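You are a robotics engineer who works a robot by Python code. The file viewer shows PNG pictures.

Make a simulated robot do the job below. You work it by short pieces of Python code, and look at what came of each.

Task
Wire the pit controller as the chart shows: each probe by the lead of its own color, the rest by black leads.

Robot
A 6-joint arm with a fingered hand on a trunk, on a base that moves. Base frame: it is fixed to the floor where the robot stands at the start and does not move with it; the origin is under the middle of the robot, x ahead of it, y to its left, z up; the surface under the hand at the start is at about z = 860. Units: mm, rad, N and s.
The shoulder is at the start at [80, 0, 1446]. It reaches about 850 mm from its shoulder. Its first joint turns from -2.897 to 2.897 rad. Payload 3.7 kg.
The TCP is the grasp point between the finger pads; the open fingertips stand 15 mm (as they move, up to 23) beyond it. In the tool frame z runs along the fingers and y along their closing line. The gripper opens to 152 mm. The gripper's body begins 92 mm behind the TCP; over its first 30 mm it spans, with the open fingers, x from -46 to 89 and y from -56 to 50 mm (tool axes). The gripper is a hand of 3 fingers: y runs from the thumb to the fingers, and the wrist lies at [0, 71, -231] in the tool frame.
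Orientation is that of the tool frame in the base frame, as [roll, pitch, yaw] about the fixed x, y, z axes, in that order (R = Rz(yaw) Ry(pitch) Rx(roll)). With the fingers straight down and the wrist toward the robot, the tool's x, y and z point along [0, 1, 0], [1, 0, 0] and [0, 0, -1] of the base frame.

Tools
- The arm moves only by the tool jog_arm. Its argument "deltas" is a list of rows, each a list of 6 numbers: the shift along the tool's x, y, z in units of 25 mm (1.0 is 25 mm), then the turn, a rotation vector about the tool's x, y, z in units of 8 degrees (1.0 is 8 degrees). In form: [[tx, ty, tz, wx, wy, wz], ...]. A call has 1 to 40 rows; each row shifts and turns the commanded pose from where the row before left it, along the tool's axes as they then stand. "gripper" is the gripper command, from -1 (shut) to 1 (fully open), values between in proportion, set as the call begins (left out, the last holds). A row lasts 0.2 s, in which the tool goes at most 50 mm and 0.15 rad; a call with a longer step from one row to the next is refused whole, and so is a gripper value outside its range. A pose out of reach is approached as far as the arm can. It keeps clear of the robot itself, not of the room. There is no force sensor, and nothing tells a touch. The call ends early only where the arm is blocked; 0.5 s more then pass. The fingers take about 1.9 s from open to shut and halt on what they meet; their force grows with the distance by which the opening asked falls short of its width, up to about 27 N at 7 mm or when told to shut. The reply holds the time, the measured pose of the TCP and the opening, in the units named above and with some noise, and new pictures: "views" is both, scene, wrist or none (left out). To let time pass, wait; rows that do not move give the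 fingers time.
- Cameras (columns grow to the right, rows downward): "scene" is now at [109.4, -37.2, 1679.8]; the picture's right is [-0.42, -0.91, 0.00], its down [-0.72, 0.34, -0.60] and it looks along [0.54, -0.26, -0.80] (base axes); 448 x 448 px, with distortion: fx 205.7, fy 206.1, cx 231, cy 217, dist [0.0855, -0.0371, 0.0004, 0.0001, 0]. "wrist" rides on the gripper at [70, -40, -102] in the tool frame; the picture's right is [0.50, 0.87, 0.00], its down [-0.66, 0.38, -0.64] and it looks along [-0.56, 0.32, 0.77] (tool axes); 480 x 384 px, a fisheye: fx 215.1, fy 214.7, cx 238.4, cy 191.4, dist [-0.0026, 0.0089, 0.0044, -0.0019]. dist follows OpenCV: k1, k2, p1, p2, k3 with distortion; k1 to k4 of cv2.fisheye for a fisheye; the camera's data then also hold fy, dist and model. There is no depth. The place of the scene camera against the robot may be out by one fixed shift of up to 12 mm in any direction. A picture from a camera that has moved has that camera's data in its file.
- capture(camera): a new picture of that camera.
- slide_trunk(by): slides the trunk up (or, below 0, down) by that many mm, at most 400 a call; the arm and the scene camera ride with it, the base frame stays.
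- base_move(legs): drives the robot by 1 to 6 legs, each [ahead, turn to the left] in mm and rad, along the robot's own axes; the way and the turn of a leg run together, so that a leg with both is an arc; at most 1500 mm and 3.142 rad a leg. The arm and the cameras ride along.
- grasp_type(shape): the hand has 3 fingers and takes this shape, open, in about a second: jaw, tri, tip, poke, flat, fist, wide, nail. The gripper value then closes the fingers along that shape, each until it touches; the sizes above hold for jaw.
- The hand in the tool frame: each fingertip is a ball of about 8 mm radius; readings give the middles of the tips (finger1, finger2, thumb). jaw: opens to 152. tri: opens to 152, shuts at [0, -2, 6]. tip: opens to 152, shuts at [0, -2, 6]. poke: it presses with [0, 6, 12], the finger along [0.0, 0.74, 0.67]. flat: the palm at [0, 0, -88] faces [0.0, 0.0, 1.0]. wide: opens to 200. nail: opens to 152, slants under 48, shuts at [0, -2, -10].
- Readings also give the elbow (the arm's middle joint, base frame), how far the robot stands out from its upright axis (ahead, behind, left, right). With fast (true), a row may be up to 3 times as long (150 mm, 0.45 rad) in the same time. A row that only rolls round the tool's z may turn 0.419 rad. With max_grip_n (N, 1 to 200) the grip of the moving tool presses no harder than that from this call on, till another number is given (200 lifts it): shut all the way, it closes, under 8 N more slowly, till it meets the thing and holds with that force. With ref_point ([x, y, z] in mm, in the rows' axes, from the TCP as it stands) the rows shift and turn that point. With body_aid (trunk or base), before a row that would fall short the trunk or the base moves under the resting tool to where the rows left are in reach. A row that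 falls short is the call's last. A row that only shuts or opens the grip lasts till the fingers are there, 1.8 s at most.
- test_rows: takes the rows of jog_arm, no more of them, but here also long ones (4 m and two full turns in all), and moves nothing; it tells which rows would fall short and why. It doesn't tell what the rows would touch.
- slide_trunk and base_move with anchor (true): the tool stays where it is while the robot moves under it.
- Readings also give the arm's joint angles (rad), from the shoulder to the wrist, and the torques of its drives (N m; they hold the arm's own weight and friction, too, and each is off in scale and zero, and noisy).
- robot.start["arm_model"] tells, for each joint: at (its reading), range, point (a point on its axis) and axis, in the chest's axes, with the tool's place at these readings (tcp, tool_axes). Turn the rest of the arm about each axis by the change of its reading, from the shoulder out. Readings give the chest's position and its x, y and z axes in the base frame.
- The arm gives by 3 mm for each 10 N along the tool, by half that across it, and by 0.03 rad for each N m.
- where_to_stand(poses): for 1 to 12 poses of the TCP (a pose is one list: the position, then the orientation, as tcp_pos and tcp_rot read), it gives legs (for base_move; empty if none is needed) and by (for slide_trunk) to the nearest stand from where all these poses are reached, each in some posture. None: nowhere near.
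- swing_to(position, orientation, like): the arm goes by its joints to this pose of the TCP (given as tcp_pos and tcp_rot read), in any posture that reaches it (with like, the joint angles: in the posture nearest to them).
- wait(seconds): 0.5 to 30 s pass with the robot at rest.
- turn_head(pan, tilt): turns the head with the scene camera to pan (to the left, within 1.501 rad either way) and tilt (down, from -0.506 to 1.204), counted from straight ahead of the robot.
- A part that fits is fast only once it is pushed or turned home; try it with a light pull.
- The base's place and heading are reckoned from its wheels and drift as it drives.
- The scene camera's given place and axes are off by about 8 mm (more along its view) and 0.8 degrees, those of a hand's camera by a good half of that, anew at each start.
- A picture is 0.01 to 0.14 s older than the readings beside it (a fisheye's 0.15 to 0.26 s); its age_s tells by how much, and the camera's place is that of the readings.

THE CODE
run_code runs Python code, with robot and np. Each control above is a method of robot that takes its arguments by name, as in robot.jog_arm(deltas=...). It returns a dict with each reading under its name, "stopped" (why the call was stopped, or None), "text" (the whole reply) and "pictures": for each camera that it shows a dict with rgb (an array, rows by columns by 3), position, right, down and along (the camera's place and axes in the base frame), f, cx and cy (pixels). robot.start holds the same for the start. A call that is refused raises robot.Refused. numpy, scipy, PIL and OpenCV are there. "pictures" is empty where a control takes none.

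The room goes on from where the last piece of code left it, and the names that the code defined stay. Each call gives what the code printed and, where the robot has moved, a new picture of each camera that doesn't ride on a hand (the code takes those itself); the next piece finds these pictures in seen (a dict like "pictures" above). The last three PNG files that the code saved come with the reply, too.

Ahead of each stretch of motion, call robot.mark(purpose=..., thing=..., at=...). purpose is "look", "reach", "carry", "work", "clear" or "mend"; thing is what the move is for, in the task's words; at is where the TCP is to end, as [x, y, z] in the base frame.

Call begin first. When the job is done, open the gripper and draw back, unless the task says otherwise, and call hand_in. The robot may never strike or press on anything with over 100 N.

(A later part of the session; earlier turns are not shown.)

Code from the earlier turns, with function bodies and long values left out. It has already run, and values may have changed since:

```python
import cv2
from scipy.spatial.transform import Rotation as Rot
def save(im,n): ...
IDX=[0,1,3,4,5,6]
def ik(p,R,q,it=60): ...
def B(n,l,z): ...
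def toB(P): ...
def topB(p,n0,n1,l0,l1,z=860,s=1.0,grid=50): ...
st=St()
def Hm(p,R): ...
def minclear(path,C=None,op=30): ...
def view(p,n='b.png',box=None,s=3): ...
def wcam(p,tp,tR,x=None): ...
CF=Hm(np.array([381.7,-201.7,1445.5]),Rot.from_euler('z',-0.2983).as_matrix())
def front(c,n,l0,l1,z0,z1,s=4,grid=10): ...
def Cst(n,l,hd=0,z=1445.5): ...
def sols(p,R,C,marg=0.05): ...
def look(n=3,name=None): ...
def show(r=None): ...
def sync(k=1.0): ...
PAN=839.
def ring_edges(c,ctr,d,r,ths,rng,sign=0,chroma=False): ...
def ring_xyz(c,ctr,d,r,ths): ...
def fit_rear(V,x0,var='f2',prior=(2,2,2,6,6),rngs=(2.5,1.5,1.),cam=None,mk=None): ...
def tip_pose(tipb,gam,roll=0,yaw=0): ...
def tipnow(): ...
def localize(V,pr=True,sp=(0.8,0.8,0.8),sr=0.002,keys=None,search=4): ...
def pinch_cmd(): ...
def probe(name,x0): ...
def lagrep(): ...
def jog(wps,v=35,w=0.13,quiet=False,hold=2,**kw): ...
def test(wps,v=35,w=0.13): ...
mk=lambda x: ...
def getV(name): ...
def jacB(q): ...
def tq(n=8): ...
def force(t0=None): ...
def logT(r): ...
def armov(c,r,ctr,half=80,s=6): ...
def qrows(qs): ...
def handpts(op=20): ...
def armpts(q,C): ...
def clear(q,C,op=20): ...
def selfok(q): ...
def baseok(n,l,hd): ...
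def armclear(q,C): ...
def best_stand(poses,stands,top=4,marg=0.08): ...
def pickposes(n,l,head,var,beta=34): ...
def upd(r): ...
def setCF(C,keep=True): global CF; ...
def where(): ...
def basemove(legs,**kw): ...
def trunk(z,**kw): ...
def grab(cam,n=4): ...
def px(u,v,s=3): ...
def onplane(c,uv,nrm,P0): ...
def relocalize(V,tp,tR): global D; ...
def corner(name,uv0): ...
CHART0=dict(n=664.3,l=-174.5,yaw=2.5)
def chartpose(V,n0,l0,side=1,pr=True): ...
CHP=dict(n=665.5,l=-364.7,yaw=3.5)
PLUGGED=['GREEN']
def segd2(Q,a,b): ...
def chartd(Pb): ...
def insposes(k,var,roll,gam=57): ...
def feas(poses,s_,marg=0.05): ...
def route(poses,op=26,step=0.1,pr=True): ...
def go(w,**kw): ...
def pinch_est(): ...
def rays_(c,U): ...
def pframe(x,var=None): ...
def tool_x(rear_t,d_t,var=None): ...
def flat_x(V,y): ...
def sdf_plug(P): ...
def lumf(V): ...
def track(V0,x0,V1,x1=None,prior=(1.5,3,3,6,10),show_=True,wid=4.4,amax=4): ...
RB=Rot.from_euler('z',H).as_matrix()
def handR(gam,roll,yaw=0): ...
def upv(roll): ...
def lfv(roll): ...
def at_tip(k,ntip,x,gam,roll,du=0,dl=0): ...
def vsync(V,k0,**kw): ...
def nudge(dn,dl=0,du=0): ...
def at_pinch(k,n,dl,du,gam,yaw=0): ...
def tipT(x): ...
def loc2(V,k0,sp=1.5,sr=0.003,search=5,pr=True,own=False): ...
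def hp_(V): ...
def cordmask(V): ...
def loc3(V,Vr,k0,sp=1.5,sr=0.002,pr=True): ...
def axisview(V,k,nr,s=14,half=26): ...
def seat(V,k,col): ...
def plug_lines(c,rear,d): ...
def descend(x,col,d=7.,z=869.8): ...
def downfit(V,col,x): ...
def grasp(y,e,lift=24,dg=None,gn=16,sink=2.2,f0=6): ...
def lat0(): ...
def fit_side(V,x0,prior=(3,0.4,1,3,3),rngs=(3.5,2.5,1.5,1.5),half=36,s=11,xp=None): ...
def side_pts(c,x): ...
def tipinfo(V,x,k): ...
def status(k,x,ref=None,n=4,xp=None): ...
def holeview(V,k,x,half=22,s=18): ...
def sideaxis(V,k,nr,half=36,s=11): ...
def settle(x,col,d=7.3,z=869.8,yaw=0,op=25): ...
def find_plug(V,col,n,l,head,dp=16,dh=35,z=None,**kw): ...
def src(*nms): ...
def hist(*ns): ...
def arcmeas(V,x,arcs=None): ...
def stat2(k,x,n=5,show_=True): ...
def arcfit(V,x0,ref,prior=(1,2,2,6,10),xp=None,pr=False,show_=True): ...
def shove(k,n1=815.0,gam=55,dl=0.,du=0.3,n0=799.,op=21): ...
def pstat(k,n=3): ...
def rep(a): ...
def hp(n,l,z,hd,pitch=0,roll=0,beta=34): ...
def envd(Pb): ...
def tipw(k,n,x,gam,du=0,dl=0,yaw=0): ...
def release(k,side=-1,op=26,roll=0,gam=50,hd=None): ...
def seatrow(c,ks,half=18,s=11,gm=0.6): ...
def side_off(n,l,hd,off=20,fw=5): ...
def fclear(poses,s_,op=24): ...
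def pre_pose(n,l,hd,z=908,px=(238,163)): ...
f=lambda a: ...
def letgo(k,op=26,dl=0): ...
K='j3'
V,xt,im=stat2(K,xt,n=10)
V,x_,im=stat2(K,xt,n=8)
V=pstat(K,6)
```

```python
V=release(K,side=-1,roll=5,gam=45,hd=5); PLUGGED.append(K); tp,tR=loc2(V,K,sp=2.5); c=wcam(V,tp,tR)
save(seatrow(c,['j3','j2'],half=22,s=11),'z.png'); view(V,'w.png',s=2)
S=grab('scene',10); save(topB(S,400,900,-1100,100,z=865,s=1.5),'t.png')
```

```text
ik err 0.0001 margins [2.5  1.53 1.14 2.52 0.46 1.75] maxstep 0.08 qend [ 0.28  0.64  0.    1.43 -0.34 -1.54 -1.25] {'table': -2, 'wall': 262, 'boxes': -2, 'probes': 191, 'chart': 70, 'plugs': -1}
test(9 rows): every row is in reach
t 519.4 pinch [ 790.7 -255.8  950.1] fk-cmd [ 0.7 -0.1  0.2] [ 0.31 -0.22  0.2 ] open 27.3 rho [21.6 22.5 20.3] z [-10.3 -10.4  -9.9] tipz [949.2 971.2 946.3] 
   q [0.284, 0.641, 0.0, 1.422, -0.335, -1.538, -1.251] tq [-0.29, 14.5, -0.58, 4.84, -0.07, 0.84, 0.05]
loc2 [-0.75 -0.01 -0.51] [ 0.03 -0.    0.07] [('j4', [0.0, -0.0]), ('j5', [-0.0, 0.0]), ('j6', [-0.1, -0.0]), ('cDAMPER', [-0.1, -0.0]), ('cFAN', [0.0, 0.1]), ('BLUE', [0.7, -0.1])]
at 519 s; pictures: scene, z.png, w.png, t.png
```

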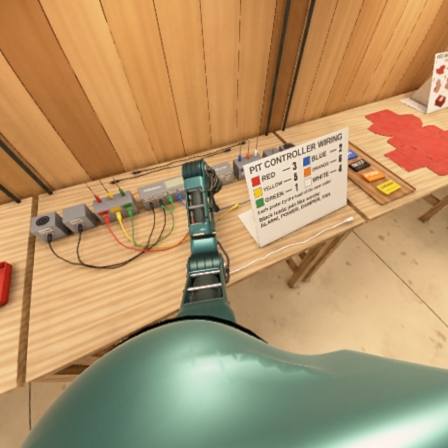

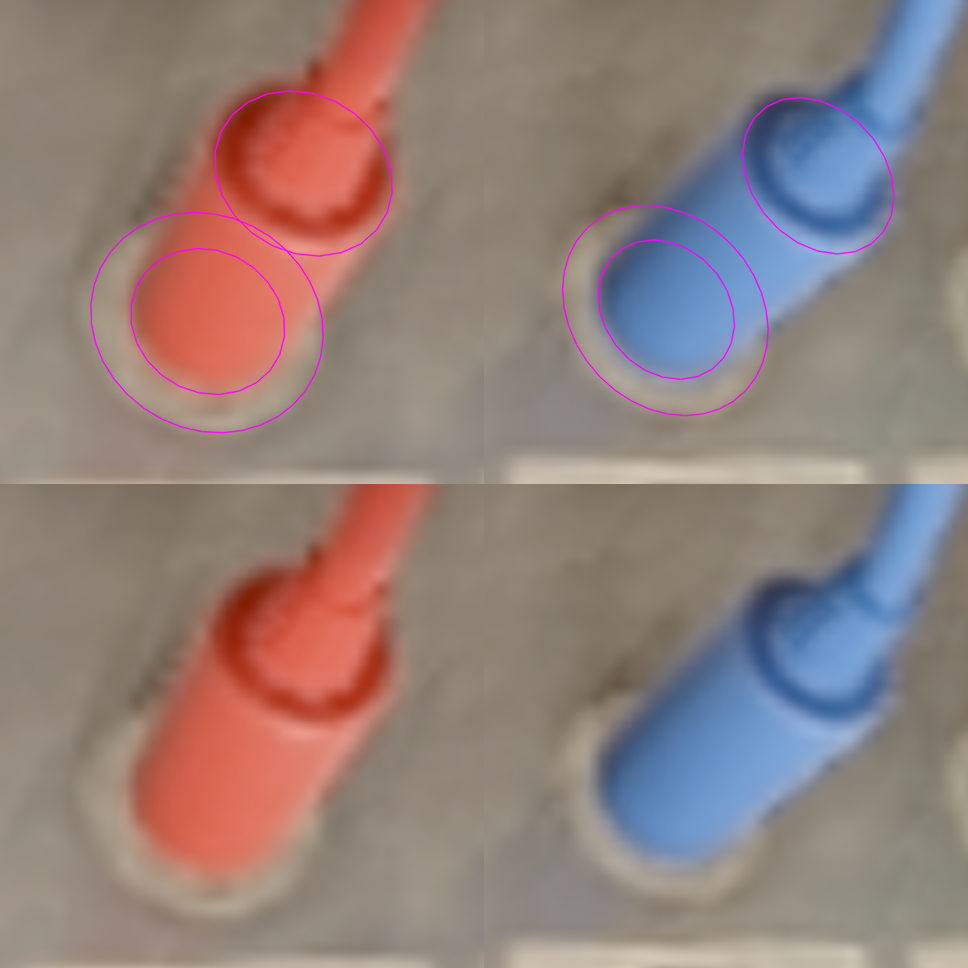

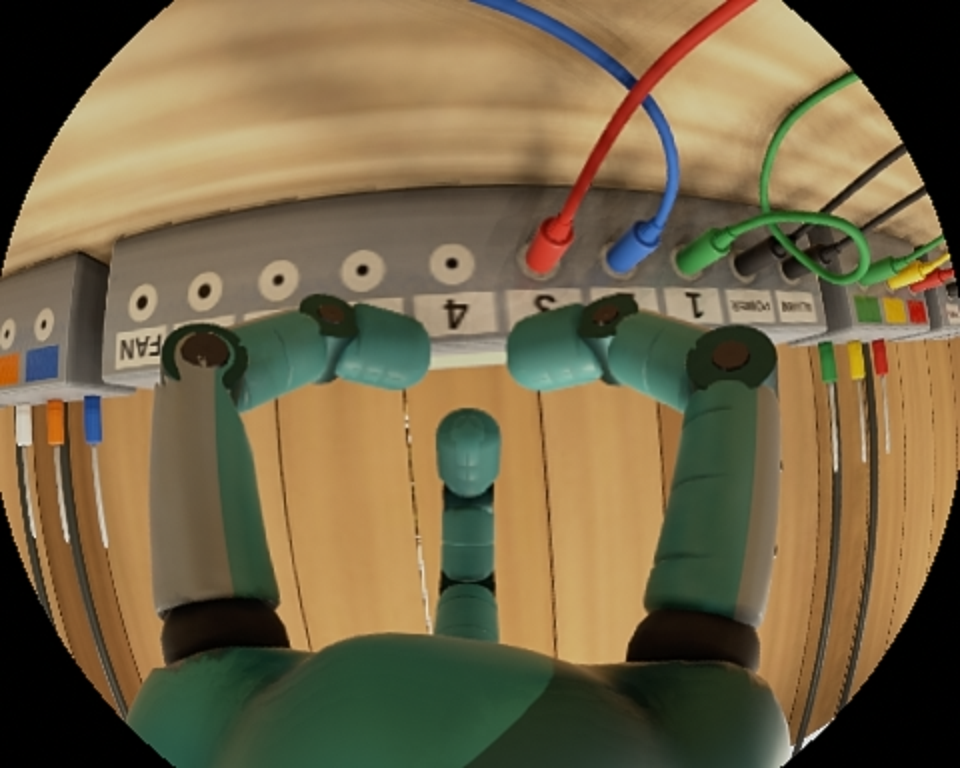

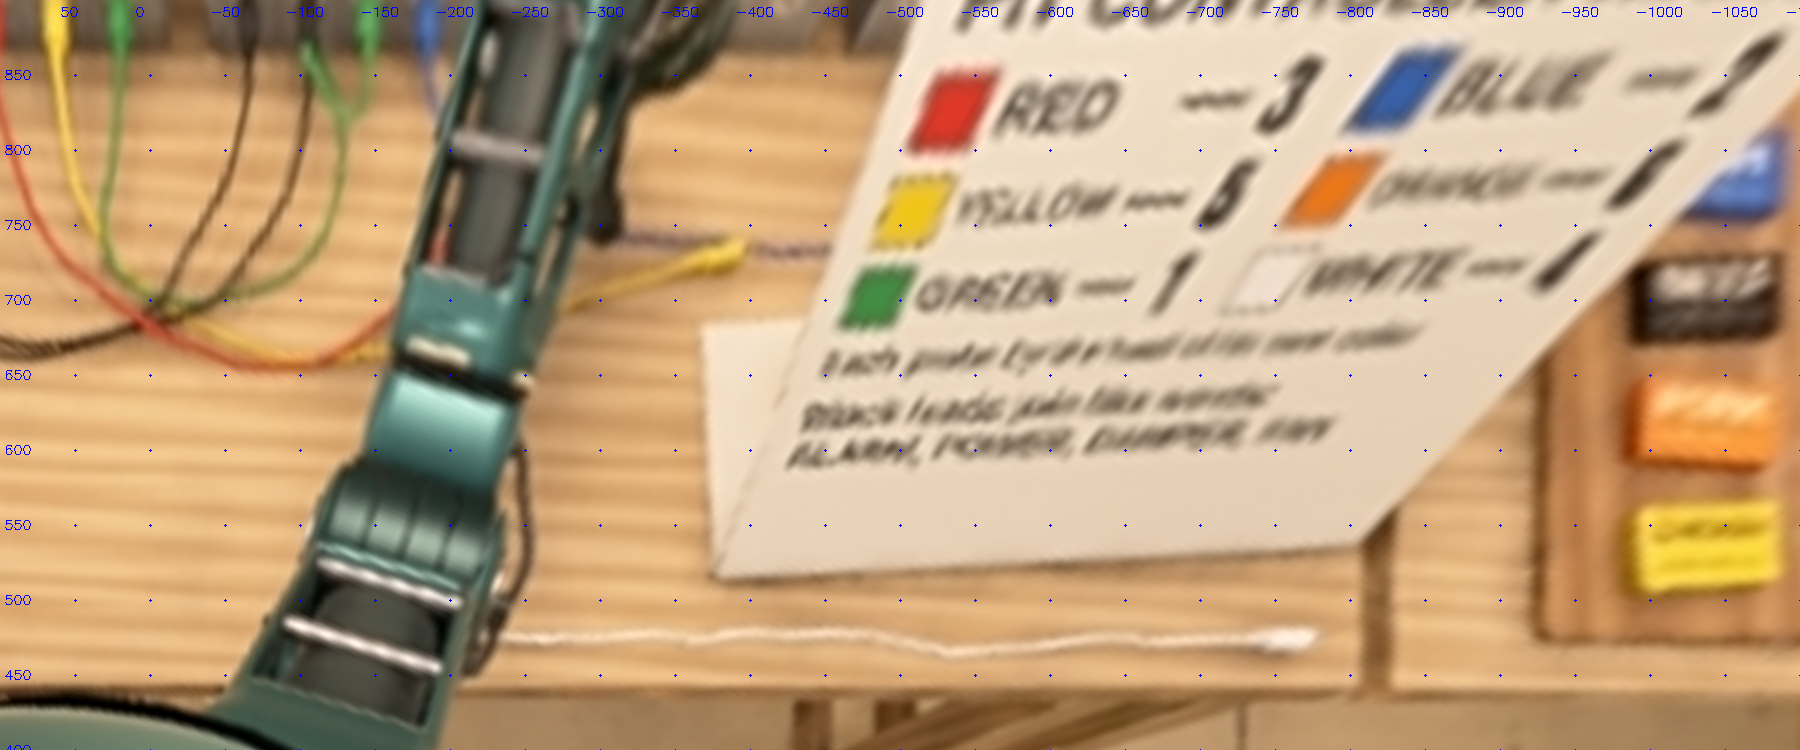

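```python
def fc(poses,s_,op=20):
    a=feas(poses,s_)
    if a is None: return None
    c=minclear(a[0],Cst(*s_),op); return a[0][-1][IDX].round(2).tolist(),float(round(a[2],2)),{k:v for k,v in c.items() if k in('boxes','chart') }
print(CHP)
for s_ in [(121,-85,-0.5,1300),(121,-85,-0.5,1240),(60,-85,-0.5,1300),(200,-85,-0.5,1300),(121,-85,-0.5,1400)]:
    print(s_)
    for var in('f2','f1','th'):
        print('  ',var,'white',fc(pickposes(458,-201,90,var),s_),'\n      j4',fc(insposes('j4',var,29),s_),'\n      j5',fc(insposes('j5',var,29),s_),'\n      yellow',[(h,fc(pickposes(660,-320,h,var),s_) is not None) for h in(-75,-60,-45,-30)])
```

```text
{'n': 665.5, 'l': -364.7, 'yaw': 3.5}
(121, -85, -0.5, 1300)
   f2 white None 
      j4 ([0.39, 0.62, 1.18, 0.04, -1.28, -1.01], 0.47, {'boxes': -1, 'chart': 35}) 
      j5 ([0.46, 0.68, 1.07, 0.08, -1.24, -1.08], 0.52, {'boxes': -1, 'chart': -2}) 
      yellow [(-75, False), (-60, False), (-45, False), (-30, False)]
   f1 white None 
      j4 None 
      j5 None 
      yellow [(-75, True), (-60, True), (-45, True), (-30, True)]
   th white None 
      j4 ([0.47, 0.46, 1.06, 1.95, -0.45, 1.71], 0.57, {'boxes': -1, 'chart': 22}) 
      j5 ([0.54, 0.53, 0.93, 1.99, -0.53, 1.66], 0.69, {'boxes': -1, 'chart': -14}) 
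      yellow [(-75, True), (-60, True), (-45, True), (-30, False)]
(121, -85, -0.5, 1240)
   f2 white None 
      j4 ([0.39, 0.66, 1.34, 0.04, -1.48, -1.0], 0.29, {'boxes': -1, 'chart': 35}) 
      j5 ([0.46, 0.71, 1.24, 0.07, -1.44, -1.07], 0.34, {'boxes': -1, 'chart': -2}) 
      yellow [(-75, False), (-60, False), (-45, False), (-30, False)]
   f1 white None 
      j4 ([0.58, 0.84, 0.74, 1.23, -1.64, 0.37], 0.19, {'boxes': -1, 'chart': -35}) 
      j5 None 
      yellow [(-75, True), (-60, True), (-45, True), (-30, False)]
   th white None 
      j4 ([0.47, 0.44, 1.31, 1.42, -0.42, 2.29], 0.24, {'boxes': -1, 'chart': 22}) 
      j5 ([0.54, 0.5, 1.21, 1.54, -0.48, 2.17], 0.36, {'boxes': -1, 'chart': -14}) 
      yellow [(-75, True), (-60, True), (-45, True), (-30, False)]
(60, -85, -0.5, 1300)
   f2 white ([0.66, 0.16, 1.98, 0.5, -1.72, -2.93], 0.08, {'boxes': 317, 'chart': 64}) 
      j4 ([0.35, 0.88, 0.66, 0.02, -1.03, -0.97], 0.37, {'boxes': -1, 'chart': 35}) 
      j5 None 
      yellow [(-75, False), (-60, False), (-45, False), (-30, True)]
   f1 white None 
      j4 None 
      j5 None 
      yellow [(-75, True), (-60, True), (-45, True), (-30, True)]
   th white None 
      j4 ([0.41, 0.75, 0.5, 2.42, -0.55, 1.19], 0.44, {'boxes': -1, 'chart': 22}) 
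      j5 None 
      yellow [(-75, True), (-60, True), (-45, True), (-30, True)]
(200, -85, -0.5, 1300)
   f2 white None 
      j4 ([0.47, 0.39, 1.58, 0.08, -1.46, -1.07], 0.29, {'boxes': -1, 'chart': 35}) 
      j5 ([0.54, 0.44, 1.49, 0.11, -1.43, -1.14], 0.32, {'boxes': -1, 'chart': -2}) 
      yellow [(-75, False), (-60, False), (-45, False), (-30, False)]
   f1 white None 
      j4 ([0.67, 0.57, 1.05, 1.24, -1.73, 0.36], 0.09, {'boxes': -1, 'chart': -31}) 
      j5 ([0.73, 0.67, 0.85, 1.22, -1.76, 0.26], 0.07, {'boxes': -1, 'chart': -42}) 
      yellow [(-75, True), (-60, True), (-45, True), (-30, False)]
   th white None 
      j4 ([0.56, 0.22, 1.42, 1.66, -0.51, 2.04], 0.45, {'boxes': -1, 'chart': 22}) 
      j5 ([0.64, 0.29, 1.32, 1.7, -0.59, 2.0], 0.54, {'boxes': -1, 'chart': -14}) 
      yellow [(-75, True), (-60, True), (-45, True), (-30, False)]
(121, -85, -0.5, 1400)
   f2 white None 
      j4 ([0.39, 0.67, 0.69, 0.05, -0.85, -1.03], 0.52, {'boxes': -1, 'chart': 35}) 
      j5 None 
      yellow [(-75, True), (-60, True), (-45, True), (-30, True)]
   f1 white None 
      j4 None 
      j5 None 
      yellow [(-75, True), (-60, True), (-45, True), (-30, True)]
   th white None 
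      j4 None 
      j5 None 
      yellow [(-75, True), (-60, True), (-45, True), (-30, True)]
at 519 s; pictures: none, as the robot has not moved
```

```python
CH_SAVE=dict(CHP)
f=lambda a:None if a is None else (a[1],a[2]['chart'])
for re in(-260,-230,-200):
    CHP=dict(n=664,l=re+422,yaw=0.5); print('right edge',re)
    for s_ in[(130,-365,0,1300),(200,-365,0,1300)]:
        print(s_,'whiteL',f(fc(pickposes(458,-201,90,'f2'),s_,26)),'j4',f(fc(insposes('j4','f2',29),s_)),'yellow',[f(fc(pickposes(n,l,h,'f1'),s_,26)) for n,l,h in((704,-358,-72),(670,-345,-55),(660,-350,-40))],'j5',f(fc(insposes('j5','f1',29),s_)))
g_=lambda a:None if a is None else a[1]
for s_ in[(130,-365,0,1300),(200,-365,0,1300),(200,-365,0,1240),(270,-365,0,1300)]:
    print(s_)
    for k,rs in(('j6',(29,)),('cFAN',(29,)),('BLUE',(29,-29)),('ORANGE',(29,-29)),('WHITE',(29,0,-29)),('DAMPER',(0,-20)),('FAN',(0,-20))):
        print('   ',k,[(r,v,g_(fc(insposes(k,v,r),s_))) for r in rs for v in('f1','f2')])
    print('    blueR',g_(fc(pickposes(707,-765,-90,'f1'),s_)),'whiteR',[g_(fc(pickposes(n,l,h,'f1'),s_)) for n,l,h in((460,-745,-90),(490,-620,-115))])
CHP=dict(CH_SAVE)
```

```text
right edge -260
(130, -365, 0, 1300) whiteL (0.07, -12) j4 (0.31, -21) yellow [(0.47, -11), (0.37, -9), (0.29, 1)] j5 (0.54, 78)
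(200, -365, 0, 1300) whiteL None j4 (0.17, -19) yellow [(0.35, -11), (0.29, -9), (0.23, 1)] j5 (0.47, 78)
right edge -230
(130, -365, 0, 1300) whiteL (0.07, -8) j4 (0.31, 8) yellow [(0.47, 19), (0.37, 20), (0.29, 30)] j5 (0.54, 97)
(200, -365, 0, 1300) whiteL None j4 (0.17, 9) yellow [(0.35, 19), (0.29, 20), (0.23, 30)] j5 (0.47, 97)
right edge -200
(130, -365, 0, 1300) whiteL (0.07, 7) j4 (0.31, 37) yellow [(0.47, 49), (0.37, 48), (0.29, 60)] j5 (0.54, 110)
(200, -365, 0, 1300) whiteL None j4 (0.17, 37) yellow [(0.35, 49), (0.29, 48), (0.23, 60)] j5 (0.47, 110)
(130, -365, 0, 1300)
    j6 [(29, 'f1', 0.48), (29, 'f2', 0.31)]
    cFAN [(29, 'f1', 0.37), (29, 'f2', 0.34)]
    BLUE [(29, 'f1', 0.29), (29, 'f2', 0.39), (-29, 'f1', 0.31), (-29, 'f2', 0.62)]
    ORANGE [(29, 'f1', None), (29, 'f2', 0.43), (-29, 'f1', 0.31), (-29, 'f2', 0.69)]
    WHITE [(29, 'f1', None), (29, 'f2', 0.47), (0, 'f1', 0.26), (0, 'f2', 0.59), (-29, 'f1', 0.32), (-29, 'f2', 0.77)]
    DAMPER [(0, 'f1', None), (0, 'f2', 0.73), (-20, 'f1', 0.35), (-20, 'f2', 0.87)]
    FAN [(0, 'f1', None), (0, 'f2', 0.59), (-20, 'f1', None), (-20, 'f2', 0.79)]
    blueR 0.78 whiteR [0.25, 0.29]
(200, -365, 0, 1300)
    j6 [(29, 'f1', 0.39), (29, 'f2', 0.18)]
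    cFAN [(29, 'f1', 0.26), (29, 'f2', 0.21)]
    BLUE [(29, 'f1', 0.15), (29, 'f2', 0.25), (-29, 'f1', 0.17), (-29, 'f2', 0.55)]
    ORANGE [(29, 'f1', 0.11), (29, 'f2', 0.28), (-29, 'f1', 0.17), (-29, 'f2', 0.64)]
    WHITE [(29, 'f1', 0.08), (29, 'f2', 0.31), (0, 'f1', 0.09), (0, 'f2', 0.48), (-29, 'f1', 0.17), (-29, 'f2', 0.72)]
    DAMPER [(0, 'f1', 0.1), (0, 'f2', 0.6), (-20, 'f1', 0.16), (-20, 'f2', 0.8)]
    FAN [(0, 'f1', None), (0, 'f2', 0.76), (-20, 'f1', 0.26), (-20, 'f2', 0.97)]
    blueR 0.58 whiteR [0.15, 0.2]
(200, -365, 0, 1240)
    j6 [(29, 'f1', 0.31), (29, 'f2', None)]
    cFAN [(29, 'f1', 0.19), (29, 'f2', None)]
    BLUE [(29, 'f1', 0.09), (29, 'f2', 0.05), (-29, 'f1', None), (-29, 'f2', 0.45)]
    ORANGE [(29, 'f1', None), (29, 'f2', 0.09), (-29, 'f1', None), (-29, 'f2', 0.52)]
    WHITE [(29, 'f1', None), (29, 'f2', 0.13), (0, 'f1', None), (0, 'f2', 0.3), (-29, 'f1', None), (-29, 'f2', 0.6)]
    DAMPER [(0, 'f1', None), (0, 'f2', 0.42), (-20, 'f1', None), (-20, 'f2', 0.64)]
    FAN [(0, 'f1', 0.1), (0, 'f2', 0.58), (-20, 'f1', 0.1), (-20, 'f2', 0.8)]
    blueR 0.4 whiteR [None, None]
(270, -365, 0, 1300)
    j6 [(29, 'f1', 0.31), (29, 'f2', 0.09)]
    cFAN [(29, 'f1', 0.16), (29, 'f2', 0.12)]
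    BLUE [(29, 'f1', None), (29, 'f2', 0.15), (-29, 'f1', 0.07), (-29, 'f2', 0.51)]
    ORANGE [(29, 'f1', None), (29, 'f2', 0.17), (-29, 'f1', 0.06), (-29, 'f2', 0.58)]
    WHITE [(29, 'f1', None), (29, 'f2', 0.19), (0, 'f1', None), (0, 'f2', 0.42), (-29, 'f1', 0.06), (-29, 'f2', 0.59)]
    DAMPER [(0, 'f1', None), (0, 'f2', 0.52), (-20, 'f1', None), (-20, 'f2', 0.67)]
    FAN [(0, 'f1', None), (0, 'f2', 0.66), (-20, 'f1', 0.08), (-20, 'f2', 0.87)]
    blueR 0.43 whiteR [None, None]
at 519 s; pictures: none, as the robot has not moved
```

```python
def fence(n,l,yaw,side,z=992.,zt=-62.,yt=39.):
    """hand pose whose two proximal links meet the chart's edge at (n,l,z); side=+1 pushes to the left"""
    zz=np.array([np.cos(np.radians(30)),0,-np.sin(np.radians(30))]); yy=np.array([0,side,0.]); R=RB@Rot.from_euler('z',np.radians(yaw)).as_matrix()@np.array([np.cross(yy,zz),yy,zz]).T
    return B(n,l,z)-R@np.array([0,yt,zt]),R
def edge(side,u=-92.):
    y=np.radians(CHP['yaw']); w_=0 if side==-1 else 422
    return CHP['n']+u*np.cos(y)+w_*np.sin(y),CHP['l']+u*np.sin(y)-w_*np.cos(y)
n0,l0=edge(1); print(n0,l0)
for s_ in[(110,-365,0,1300)]:
    C2=Cst(*s_)
    for a in[(n0-60,l0-40,3.5,1,1120),(n0,l0-30,3.5,1),(n0,l0,3.5,1),(n0-24,l0+300,1,1),(n0-24,l0+600,1,1),(572,237,1,-1),(572,0,1,-1),(572,-175,2,-1)]:
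        print(np.round(a),[(q[IDX].round(2).tolist(),bool(selfok(q)),clear(q,C2,26)['chart']) for q in sols(*fence(*a),C2,0.04)])
T1=hp(690,-250,1080,0,25)
for s_ in[(121,-85,0,1300),(121,-85,-90,1300),(121,-365,-90,1300),(121,-365,0,1300)]:
    print(s_,[(q[IDX].round(2).tolist(),bool(selfok(q)),clear(q,Cst(*s_),26)['chart']) for q in sols(*T1,Cst(*s_),0.04)],[(q[IDX].round(2).tolist(),bool(selfok(q)),clear(q,Cst(*s_),26)['chart']) for q in sols(st.cp,st.cR,Cst(*s_),0.04)])
```

```text
599.4340822288978 -791.5293505712347
[ 539. -832.    4.    1. 1120.] [([1.14, 0.75, 1.47, 0.45, -1.12, -2.31], True, 79)]
[ 599. -822.    4.    1.] [([1.03, 0.69, 1.09, -2.66, 0.67, 0.7], True, 27), ([1.03, 0.69, 1.09, 0.48, -0.67, -2.44], True, 27)]
[ 599. -792.    4.    1.] [([1.0, 0.59, 1.26, -2.74, 0.73, 0.8], True, 0), ([1.0, 0.59, 1.26, 0.4, -0.73, -2.34], True, -1)]
[ 575. -492.    1.    1.] [([0.39, -0.04, 2.21, -0.39, -1.05, -1.58], True, -4)]
[ 575. -192.    1.    1.] [([-0.7, 0.11, 2.02, -1.18, -1.69, -0.92], True, 65)]
[572 237   1  -1] []
[572   0   1  -1] [([-0.95, 0.37, 1.65, -0.2, -0.86, 2.12], True, 229)]
[ 572 -175    2   -1] [([-0.57, 0.03, 2.13, 0.25, -1.01, 1.7], True, 187)]
(121, -85, 0, 1300) [([0.31, 0.48, 2.19, -0.41, -1.88, -1.33], True, 52)] [([0.29, 0.64, 1.42, -0.34, -1.54, -1.25], True, 81)]
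(121, -85, -90, 1300) [([-1.51, 0.6, 1.92, -0.57, -1.81, -1.13], True, 52)] [([-1.47, 0.86, 0.99, -0.44, -1.4, -1.01], True, 81)]
(121, -365, -90, 1300) [([-2.14, 0.76, 1.56, -0.91, -1.95, -0.68], True, 52)] [([-1.96, 1.13, 0.4, -0.61, -1.38, -0.41], True, 81)]
(121, -365, 0, 1300) [] [([-0.3, 0.65, 1.41, -0.59, -1.77, -0.78], True, 81)]
at 519 s; pictures: none, as the robot has not moved
```

```python
T1=hp(745,-262,1010,0,12,0,42)
for T in((st.cp,st.cR),T1):
  for s_ in[(121,-85,0,1300),(121,-85,43,1300),(121,-85,86,1300),(111,-225,86,1300),(101,-365,86,1300),(101,-365,43,1300),(101,-365,0,1300)]:
    print(s_,[(q[IDX].round(2).tolist(),bool(selfok(q)),clear(q,Cst(*s_),26)['chart']) for q in sols(*T,Cst(*s_),0.04)])
```

```text
(121, -85, 0, 1300) [([0.29, 0.64, 1.42, -0.34, -1.54, -1.25], True, 81)]
(121, -85, 43, 1300) [([1.13, 0.76, 1.18, -0.3, -1.4, -1.29], True, 81)]
(121, -85, 86, 1300) [([1.89, 1.05, 0.59, -0.33, -1.1, -1.19], True, 81)]
(111, -225, 86, 1300) [([1.64, 0.89, 0.93, -0.43, -1.36, -1.02], True, 81)]
(101, -365, 86, 1300) [([1.39, 0.93, 0.84, -0.52, -1.44, -0.78], True, 81)]
(101, -365, 43, 1300) [([0.58, 0.73, 1.24, -0.54, -1.64, -0.83], True, 81)]
(101, -365, 0, 1300) [([-0.29, 0.71, 1.3, -0.58, -1.72, -0.76], True, 81)]
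(121, -85, 0, 1300) [([0.29, 0.5, 1.84, -0.43, -1.65, -1.23], True, 58)]
(121, -85, 43, 1300) [([1.14, 0.59, 1.66, -0.36, -1.54, -1.27], True, 58)]
(121, -85, 86, 1300) [([1.9, 0.75, 1.33, -0.36, -1.39, -1.22], True, 58)]
(111, -225, 86, 1300) [([1.62, 0.68, 1.49, -0.53, -1.56, -1.03], True, 58)]
(101, -365, 86, 1300) [([1.33, 0.72, 1.41, -0.68, -1.66, -0.81], True, 58)]
(101, -365, 43, 1300) [([0.5, 0.59, 1.66, -0.72, -1.8, -0.84], True, 58)]
(101, -365, 0, 1300) [([-0.38, 0.59, 1.67, -0.79, -1.88, -0.77], True, 58)]
at 519 s; pictures: none, as the robot has not moved
```

```python
relocalize(V,tp,tR); st.cp,st.cR=tp.copy(),tR.copy()
pre=fence(n0,l0-30,3.5,1)
robot.mark(purpose='reach',thing='right edge of the chart stand',at=list(map(float,pre[0])))
go([T1+(30,)],hold=0)
r=basemove([[0,np.radians(86.5)],[-281,0],[0,-np.radians(86)]],anchor=True); print(r['text'][:300])
V=look(6,'after step'); tp,tR=loc2(V,'j5',sp=6,sr=0.01,search=12); view(V,'w.png',s=2)
save(front(wcam(V,tp,tR),PAN,-600,-100,855,945,s=3),'t.png')
```

```text
base [ 120.9  -85.9 1300. ] hd -0.4
test(3 rows): every row is in reach
t 520.6 pinch [ 745.3 -262.3 1010.6] fk-cmd [ 0.3 -0.3  0.6] [ 0.01 -0.01 -0.2 ] open 27.3 rho [21.6 22.5 20.3] z [-10.3 -10.4  -9.9] tipz [1007.6 1034.7 1008.1] 
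   q [0.276, 0.501, 0.0, 1.838, -0.431, -1.655, -1.227] tq [-0.18, 13.01, -0.2, 3.92, -0.1, 0.98, 0.08]
base [ 101.8 -370.  1300. ] hd -1.0
t 551.1 pinch [ 750.2 -265.8 1009.7] fk-cmd [0. 0. 0.] [0. 0. 0.] open 27.3 rho [21.6 22.5 20.3] z [-10.3 -10.4  -9.9] tipz [1006.7 1033.8 1007.2] 
   q [-0.401, 0.6, 0.0, 1.642, -0.791, -1.871, -0.756] tq [-0.41, 14.18, -0.61, 4.02, -0.52, 0.61, 0.03]
clock: 551.1
tcp_pos: [652.7, -470.1, 1010.0]
tcp_rot: [2.54, 0.778, 2.067]
opening: 27.3
shape: nail
fingertips: [[18.8, 10.6, -10.3], [-19.6, 11.0, -10.4], [-0.1, -20.3, -9.9]]
joint angles: [-0.401, 0.6, 0.0, 1.642, -0.791, -1.871, -0.756]
joint torques: [-0.41, 14.18, -0.61, 4.02, -0.52, 0.61, 0
loc2 [-5.   -0.28 -0.28] [0.16 0.03 0.19] [('j4', [0.0, 0.0]), ('j6', [-0.0, -0.0]), ('cDAMPER', [-0.1, -0.0]), ('cFAN', [-0.0, 0.0]), ('BLUE', [0.4, -0.1]), ('ORANGE', [0.0, 0.0]), ('WHITE', [-0.2, 0.1])]
at 551 s; pictures: scene, w.png, t.png
```

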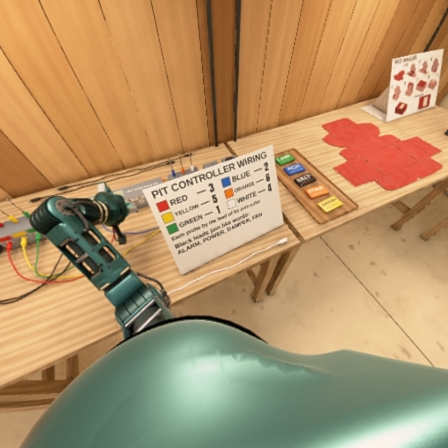

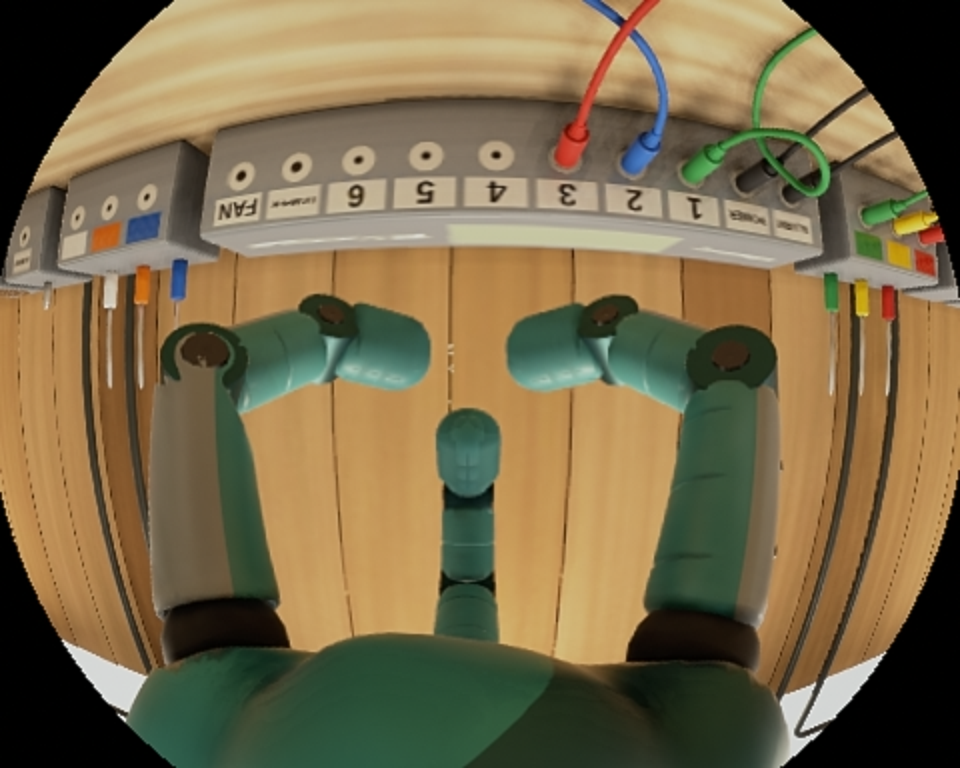

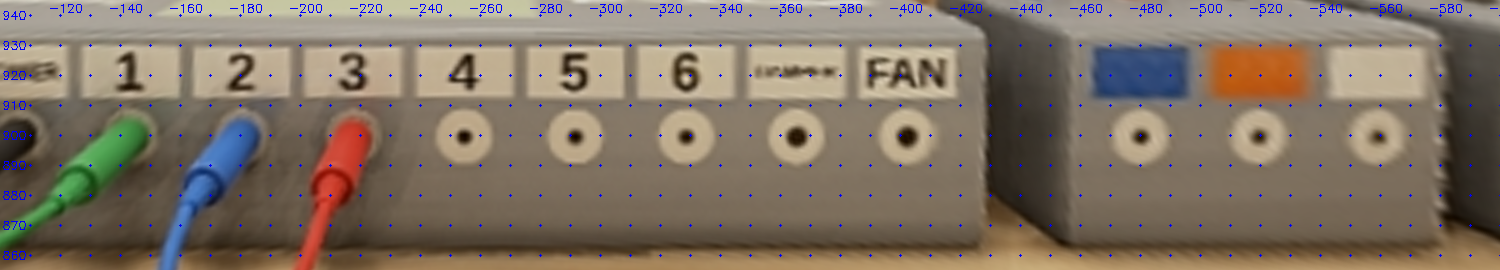

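```python
relocalize(V,tp,tR); sync()
show()
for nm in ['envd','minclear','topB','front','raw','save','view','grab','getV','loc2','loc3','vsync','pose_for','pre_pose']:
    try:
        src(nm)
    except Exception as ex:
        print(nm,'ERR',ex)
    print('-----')
S=grab('scene',3)
from PIL import Image
Image.fromarray(S['rgb'].astype(np.uint8)).resize((1120,1120),Image.BICUBIC).save('s.png')
print(CHP,CHART0)
```

```text
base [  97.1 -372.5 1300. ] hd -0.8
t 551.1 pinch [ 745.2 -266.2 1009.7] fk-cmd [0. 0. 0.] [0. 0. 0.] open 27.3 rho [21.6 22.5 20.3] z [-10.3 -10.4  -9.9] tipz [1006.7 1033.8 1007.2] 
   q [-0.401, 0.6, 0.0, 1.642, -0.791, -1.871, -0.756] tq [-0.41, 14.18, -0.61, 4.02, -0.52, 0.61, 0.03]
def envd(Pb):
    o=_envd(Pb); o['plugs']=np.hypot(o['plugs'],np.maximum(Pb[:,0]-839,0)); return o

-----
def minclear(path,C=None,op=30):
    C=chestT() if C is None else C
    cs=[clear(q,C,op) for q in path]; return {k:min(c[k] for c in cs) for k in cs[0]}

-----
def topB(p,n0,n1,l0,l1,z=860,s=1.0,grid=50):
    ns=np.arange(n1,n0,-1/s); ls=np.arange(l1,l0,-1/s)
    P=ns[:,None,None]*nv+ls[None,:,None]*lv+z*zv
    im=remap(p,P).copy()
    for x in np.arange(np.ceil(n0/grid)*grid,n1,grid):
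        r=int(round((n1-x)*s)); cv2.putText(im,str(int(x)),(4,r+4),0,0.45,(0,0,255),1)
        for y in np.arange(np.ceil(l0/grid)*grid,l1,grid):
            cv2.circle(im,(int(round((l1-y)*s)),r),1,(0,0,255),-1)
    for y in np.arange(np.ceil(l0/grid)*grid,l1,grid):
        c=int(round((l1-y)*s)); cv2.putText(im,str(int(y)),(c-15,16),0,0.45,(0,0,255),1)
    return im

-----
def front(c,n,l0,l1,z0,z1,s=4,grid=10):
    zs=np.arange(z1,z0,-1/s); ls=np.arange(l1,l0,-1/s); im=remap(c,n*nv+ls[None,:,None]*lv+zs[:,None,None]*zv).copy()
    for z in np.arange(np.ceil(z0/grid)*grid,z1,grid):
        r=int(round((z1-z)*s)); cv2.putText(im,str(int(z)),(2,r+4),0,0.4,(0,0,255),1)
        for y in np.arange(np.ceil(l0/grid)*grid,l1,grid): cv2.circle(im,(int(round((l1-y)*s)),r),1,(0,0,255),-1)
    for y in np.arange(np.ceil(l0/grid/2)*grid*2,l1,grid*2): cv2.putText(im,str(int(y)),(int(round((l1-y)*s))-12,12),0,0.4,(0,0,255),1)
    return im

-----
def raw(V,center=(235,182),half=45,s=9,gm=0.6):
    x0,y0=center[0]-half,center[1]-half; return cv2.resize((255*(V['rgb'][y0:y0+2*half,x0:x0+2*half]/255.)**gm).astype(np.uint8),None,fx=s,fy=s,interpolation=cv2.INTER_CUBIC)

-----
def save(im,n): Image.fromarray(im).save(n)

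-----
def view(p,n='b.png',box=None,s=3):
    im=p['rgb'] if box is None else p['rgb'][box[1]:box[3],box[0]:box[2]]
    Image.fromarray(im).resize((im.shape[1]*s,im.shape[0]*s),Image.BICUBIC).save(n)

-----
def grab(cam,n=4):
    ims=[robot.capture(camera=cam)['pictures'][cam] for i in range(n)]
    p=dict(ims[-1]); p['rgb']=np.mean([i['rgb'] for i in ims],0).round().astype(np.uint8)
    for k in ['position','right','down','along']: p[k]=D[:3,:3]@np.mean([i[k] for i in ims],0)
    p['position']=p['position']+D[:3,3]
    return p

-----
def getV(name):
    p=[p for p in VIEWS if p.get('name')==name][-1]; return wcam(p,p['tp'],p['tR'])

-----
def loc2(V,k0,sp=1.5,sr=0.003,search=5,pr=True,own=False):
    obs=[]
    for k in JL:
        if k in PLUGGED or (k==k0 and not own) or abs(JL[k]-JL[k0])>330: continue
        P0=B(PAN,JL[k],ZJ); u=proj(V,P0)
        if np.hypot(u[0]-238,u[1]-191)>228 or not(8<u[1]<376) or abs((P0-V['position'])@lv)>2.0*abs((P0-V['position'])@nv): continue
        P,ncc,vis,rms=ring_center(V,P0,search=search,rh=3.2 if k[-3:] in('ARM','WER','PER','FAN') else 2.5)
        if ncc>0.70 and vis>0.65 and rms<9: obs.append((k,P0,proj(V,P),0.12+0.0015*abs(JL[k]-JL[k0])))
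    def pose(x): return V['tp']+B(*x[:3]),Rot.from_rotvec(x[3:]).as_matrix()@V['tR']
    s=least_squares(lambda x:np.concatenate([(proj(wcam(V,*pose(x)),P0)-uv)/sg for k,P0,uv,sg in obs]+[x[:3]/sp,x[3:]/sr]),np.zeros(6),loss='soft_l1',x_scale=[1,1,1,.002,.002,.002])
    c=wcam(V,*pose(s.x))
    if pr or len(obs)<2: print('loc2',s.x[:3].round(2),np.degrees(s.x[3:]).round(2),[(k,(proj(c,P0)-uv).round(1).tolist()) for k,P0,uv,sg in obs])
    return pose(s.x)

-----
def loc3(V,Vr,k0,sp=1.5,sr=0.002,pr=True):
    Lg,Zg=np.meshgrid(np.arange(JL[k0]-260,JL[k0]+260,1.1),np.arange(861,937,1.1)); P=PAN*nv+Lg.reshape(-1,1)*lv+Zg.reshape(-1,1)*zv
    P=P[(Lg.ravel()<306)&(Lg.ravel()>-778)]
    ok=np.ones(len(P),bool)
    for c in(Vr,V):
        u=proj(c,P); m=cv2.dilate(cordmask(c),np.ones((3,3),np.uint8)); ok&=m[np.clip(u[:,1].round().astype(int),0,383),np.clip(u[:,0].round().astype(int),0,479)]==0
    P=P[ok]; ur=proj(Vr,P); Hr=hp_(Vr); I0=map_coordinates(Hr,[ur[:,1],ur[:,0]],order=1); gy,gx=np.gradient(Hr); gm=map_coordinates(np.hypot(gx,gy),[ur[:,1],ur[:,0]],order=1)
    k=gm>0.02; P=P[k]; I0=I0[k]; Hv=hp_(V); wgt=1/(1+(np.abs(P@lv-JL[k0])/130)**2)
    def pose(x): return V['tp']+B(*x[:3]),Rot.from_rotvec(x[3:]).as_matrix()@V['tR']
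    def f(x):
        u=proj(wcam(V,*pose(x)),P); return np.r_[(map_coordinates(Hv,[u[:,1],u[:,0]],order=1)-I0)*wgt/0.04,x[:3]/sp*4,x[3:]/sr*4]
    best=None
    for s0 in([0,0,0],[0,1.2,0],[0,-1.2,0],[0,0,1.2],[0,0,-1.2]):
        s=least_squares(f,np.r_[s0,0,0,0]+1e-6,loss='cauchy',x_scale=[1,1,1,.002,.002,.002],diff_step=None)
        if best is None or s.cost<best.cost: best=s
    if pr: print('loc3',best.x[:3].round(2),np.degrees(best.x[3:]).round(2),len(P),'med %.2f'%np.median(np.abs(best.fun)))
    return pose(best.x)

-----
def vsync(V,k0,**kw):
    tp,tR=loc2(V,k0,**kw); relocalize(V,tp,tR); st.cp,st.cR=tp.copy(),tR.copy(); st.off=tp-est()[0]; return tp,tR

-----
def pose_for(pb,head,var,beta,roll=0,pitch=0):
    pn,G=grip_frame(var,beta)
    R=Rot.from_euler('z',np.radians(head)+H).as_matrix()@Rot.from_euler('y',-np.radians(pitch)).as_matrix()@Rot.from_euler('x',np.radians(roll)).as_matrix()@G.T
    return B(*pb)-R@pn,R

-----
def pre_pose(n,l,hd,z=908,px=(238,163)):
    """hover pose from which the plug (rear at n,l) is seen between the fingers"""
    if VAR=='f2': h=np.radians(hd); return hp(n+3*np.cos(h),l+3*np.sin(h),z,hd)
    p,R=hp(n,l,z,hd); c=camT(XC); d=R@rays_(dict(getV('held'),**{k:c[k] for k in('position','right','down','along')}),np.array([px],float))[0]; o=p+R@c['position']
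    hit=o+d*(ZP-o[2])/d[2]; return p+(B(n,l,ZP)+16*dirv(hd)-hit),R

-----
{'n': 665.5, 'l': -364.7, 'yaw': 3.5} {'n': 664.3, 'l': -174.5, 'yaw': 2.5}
at 551 s; pictures: s.png
```

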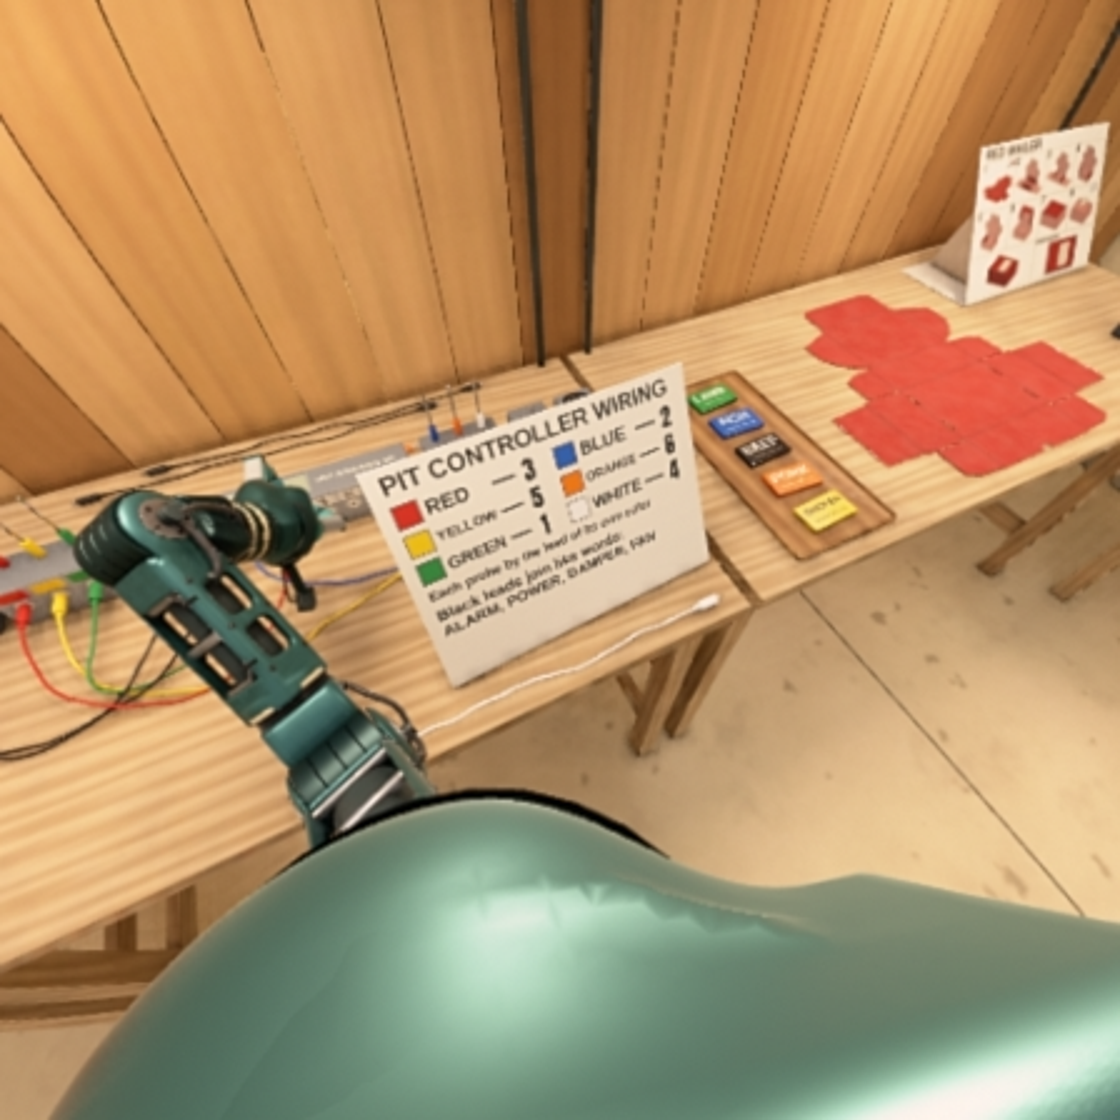

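```python
n0,l0=edge(1); print(n0,l0)
pre=fence(n0,l0-28,3.5,1)
for mid in ([fence(690,-300,0,1,1190),fence(640,-620,2,1,1240),fence(n0-20,l0-50,3.5,1,1180),pre],
            [hp(730,-300,1150,-5,10,0,42),fence(640,-620,2,1,1240),fence(n0-20,l0-50,3.5,1,1170),pre]):
    try:
        w,cl=route(mid,op=26)
    except Exception as ex: print('ERR',ex)
hpts=handpts(26); P=toB(hpts[:,:3]@pre[1].T+pre[0]); print(np.c_[P,hpts[:,3]].round(0))
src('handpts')
```

```text
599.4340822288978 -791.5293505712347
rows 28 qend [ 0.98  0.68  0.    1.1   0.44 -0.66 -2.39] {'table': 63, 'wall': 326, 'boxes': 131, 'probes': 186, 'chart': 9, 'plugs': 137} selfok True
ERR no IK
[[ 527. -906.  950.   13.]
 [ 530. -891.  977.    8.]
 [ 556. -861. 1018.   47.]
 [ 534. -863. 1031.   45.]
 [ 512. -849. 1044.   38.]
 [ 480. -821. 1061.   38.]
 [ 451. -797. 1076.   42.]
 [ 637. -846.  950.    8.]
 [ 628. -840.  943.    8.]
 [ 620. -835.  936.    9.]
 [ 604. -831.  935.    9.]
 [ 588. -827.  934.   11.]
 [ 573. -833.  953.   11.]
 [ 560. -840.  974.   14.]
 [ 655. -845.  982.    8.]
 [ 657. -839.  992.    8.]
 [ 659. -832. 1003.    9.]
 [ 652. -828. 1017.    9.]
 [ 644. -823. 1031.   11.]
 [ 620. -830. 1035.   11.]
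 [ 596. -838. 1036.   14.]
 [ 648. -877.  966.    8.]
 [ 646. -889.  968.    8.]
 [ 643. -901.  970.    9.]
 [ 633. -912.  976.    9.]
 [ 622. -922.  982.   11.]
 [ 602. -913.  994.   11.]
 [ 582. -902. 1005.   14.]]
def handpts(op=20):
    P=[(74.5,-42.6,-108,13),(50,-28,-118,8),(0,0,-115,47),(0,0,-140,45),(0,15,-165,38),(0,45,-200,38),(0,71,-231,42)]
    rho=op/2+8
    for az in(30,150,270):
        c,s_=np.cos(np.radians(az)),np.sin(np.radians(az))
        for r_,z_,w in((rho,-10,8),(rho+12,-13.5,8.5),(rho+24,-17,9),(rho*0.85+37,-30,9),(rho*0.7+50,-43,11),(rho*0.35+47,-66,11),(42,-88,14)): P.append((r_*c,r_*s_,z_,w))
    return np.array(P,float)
at 551 s; pictures: none, as the robot has not moved
```

```python
pre=fence(n0,l0-40,3.5,1)
mid=[fence(690,-320,0,1,1200),fence(640,-620,2,1,1250),fence(n0-20,l0-65,3.5,1,1170),pre]
w,cl=route(mid,op=26)
q=st.q.copy(); Ci=np.linalg.inv(CF); out=[]
for p,R,_ in w:
    T=Ci@Hm(p,R); q,e=ik(T[:3,3],T[:3,:3],q); out.append(clear(q,CF,26)['chart'])
print(out)
if min(out)>=15:
    robot.mark(purpose='reach',thing='right edge of the chart stand',at=list(map(float,pre[0])))
    go(w)
    V=look(4,'chartR0'); view(V,'w.png',s=2)
```

```text
rows 29 qend [ 0.99  0.72  0.    1.03  0.48 -0.64 -2.44] {'table': 63, 'wall': 325, 'boxes': 128, 'probes': 186, 'chart': 2, 'plugs': 134} selfok True
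[39, 25, 16, 3, 15, 37, 27, 30, 31, 32, 32, 34, 39, 49, 57, 48, 39, 32, 27, 26, 41, 64, 92, 80, 70, 59, 48, 40, 37]
at 551 s; pictures: none, as the robot has not moved
```

```python
def prof(w,key='chart',op=26):
    q=st.q.copy(); Ci=np.linalg.inv(CF); out=[]
    for p,R,*_ in w:
        T=Ci@Hm(p,R); q,e=ik(T[:3,3],T[:3,:3],q); out.append(clear(q,CF,op)[key])
    return out
for a in[(690,-270,0,1,1220),(680,-250,0,1,1200),(690,-290,0,1,1250)]:
    mid=[fence(*a),fence(640,-620,2,1,1270),fence(n0-20,l0-65,3.5,1,1170),pre]
    w,cl=route(mid,op=26); print(prof(w))
```

```text
rows 31 qend [ 0.99  0.72  0.    1.03  0.48 -0.64 -2.44] {'table': 63, 'wall': 326, 'boxes': 131, 'probes': 205, 'chart': 33, 'plugs': 136} selfok True
[48, 43, 40, 35, 34, 51, 48, 49, 51, 53, 54, 54, 55, 57, 61, 69, 77, 66, 55, 45, 36, 33, 44, 66, 92, 80, 70, 59, 48, 40, 37]
rows 30 qend [ 0.99  0.72  0.    1.03  0.48 -0.64 -2.44] {'table': 63, 'wall': 329, 'boxes': 135, 'probes': 198, 'chart': 33, 'plugs': 139} selfok True
[51, 47, 44, 45, 52, 37, 36, 38, 42, 45, 46, 48, 51, 57, 67, 77, 66, 55, 45, 36, 33, 44, 66, 92, 80, 70, 59, 48, 40, 37]
rows 31 qend [ 0.99  0.72  0.    1.03  0.48 -0.64 -2.44] {'table': 63, 'wall': 323, 'boxes': 131, 'probes': 201, 'chart': 30, 'plugs': 137} selfok True
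[46, 40, 40, 32, 30, 48, 76, 71, 66, 67, 67, 66, 65, 65, 67, 72, 77, 66, 55, 45, 36, 33, 44, 66, 92, 80, 70, 59, 48, 40, 37]
at 551 s; pictures: none, as the robot has not moved
```

```python
mid=[fence(680,-250,0,1,1200),fence(640,-620,2,1,1270),fence(n0-20,l0-65,3.5,1,1170),pre]
w,cl=route(mid,op=26)
robot.mark(purpose='reach',thing='right edge of the chart stand',at=list(map(float,pre[0])))
go(w)
V=look(4,'chartR0'); view(V,'w.png',s=2)
```

```text
rows 30 qend [ 0.99  0.72  0.    1.03  0.48 -0.64 -2.44] {'table': 63, 'wall': 329, 'boxes': 135, 'probes': 198, 'chart': 33, 'plugs': 139} selfok True
test(30 rows): every row is in reach
t 557.8 pinch [ 643.2 -871.5  960.1] fk-cmd [-0.7 -0.1 -0.6] [ 0.14 -0.18  0.29] open 27.3 rho [21.6 22.5 20.3] z [-10.3 -10.4  -9.9] tipz [949.2 982.6 965.3] 
   q [0.997, 0.719, 0.0, 1.019, 0.49, -0.635, -2.449] tq [-0.09, 16.29, -0.93, 5.01, 0.42, 1.0, 0.03]
at 558 s; pictures: scene, w.png
```

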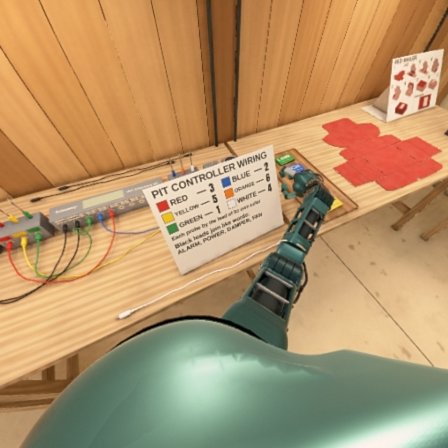

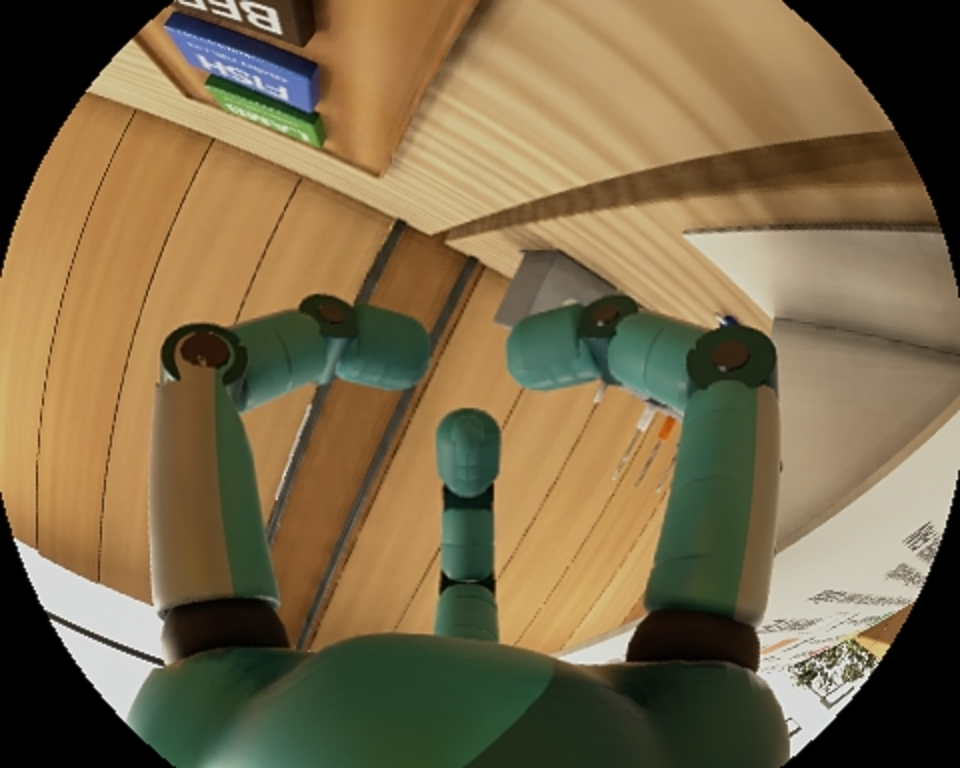

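```python
def px(u,v,s=2): return np.array([(u+0.5)/s-0.5,(v+0.5)/s-0.5])
def onz(c,uv,z):
    d=rays_(c,np.array([uv],float))[0]; return toB(c['position']+d*(z-c['position'][2])/d[2])
for nm,uv,z in(('corner',(684,234),863),('right edge',(800,230),863),('right edge',(920,228),863),('rear edge',(772,318),863),('blue plug',(728,320),866)):
    print(nm,onz(V,px(*uv),z).round(1))
print(edge(1,0))
save(topB(V,560,860,-900,-640,z=863,s=3,grid=20),'t.png')
S=grab('scene',6); save(topB(S,400,1130,-900,380,z=863,s=1.1),'t0.png')
```

```text
corner [ 684.7 -788.4  863. ]
right edge [ 618.6 -791.9  863. ]
right edge [ 571.2 -796.7  863. ]
rear edge [ 680.5 -703.3  863. ]
blue plug [ 722.  -692.3  866. ]
(np.float64(691.2624836837095), np.float64(-785.9128849340278))
at 558 s; pictures: t.png, t0.png
```

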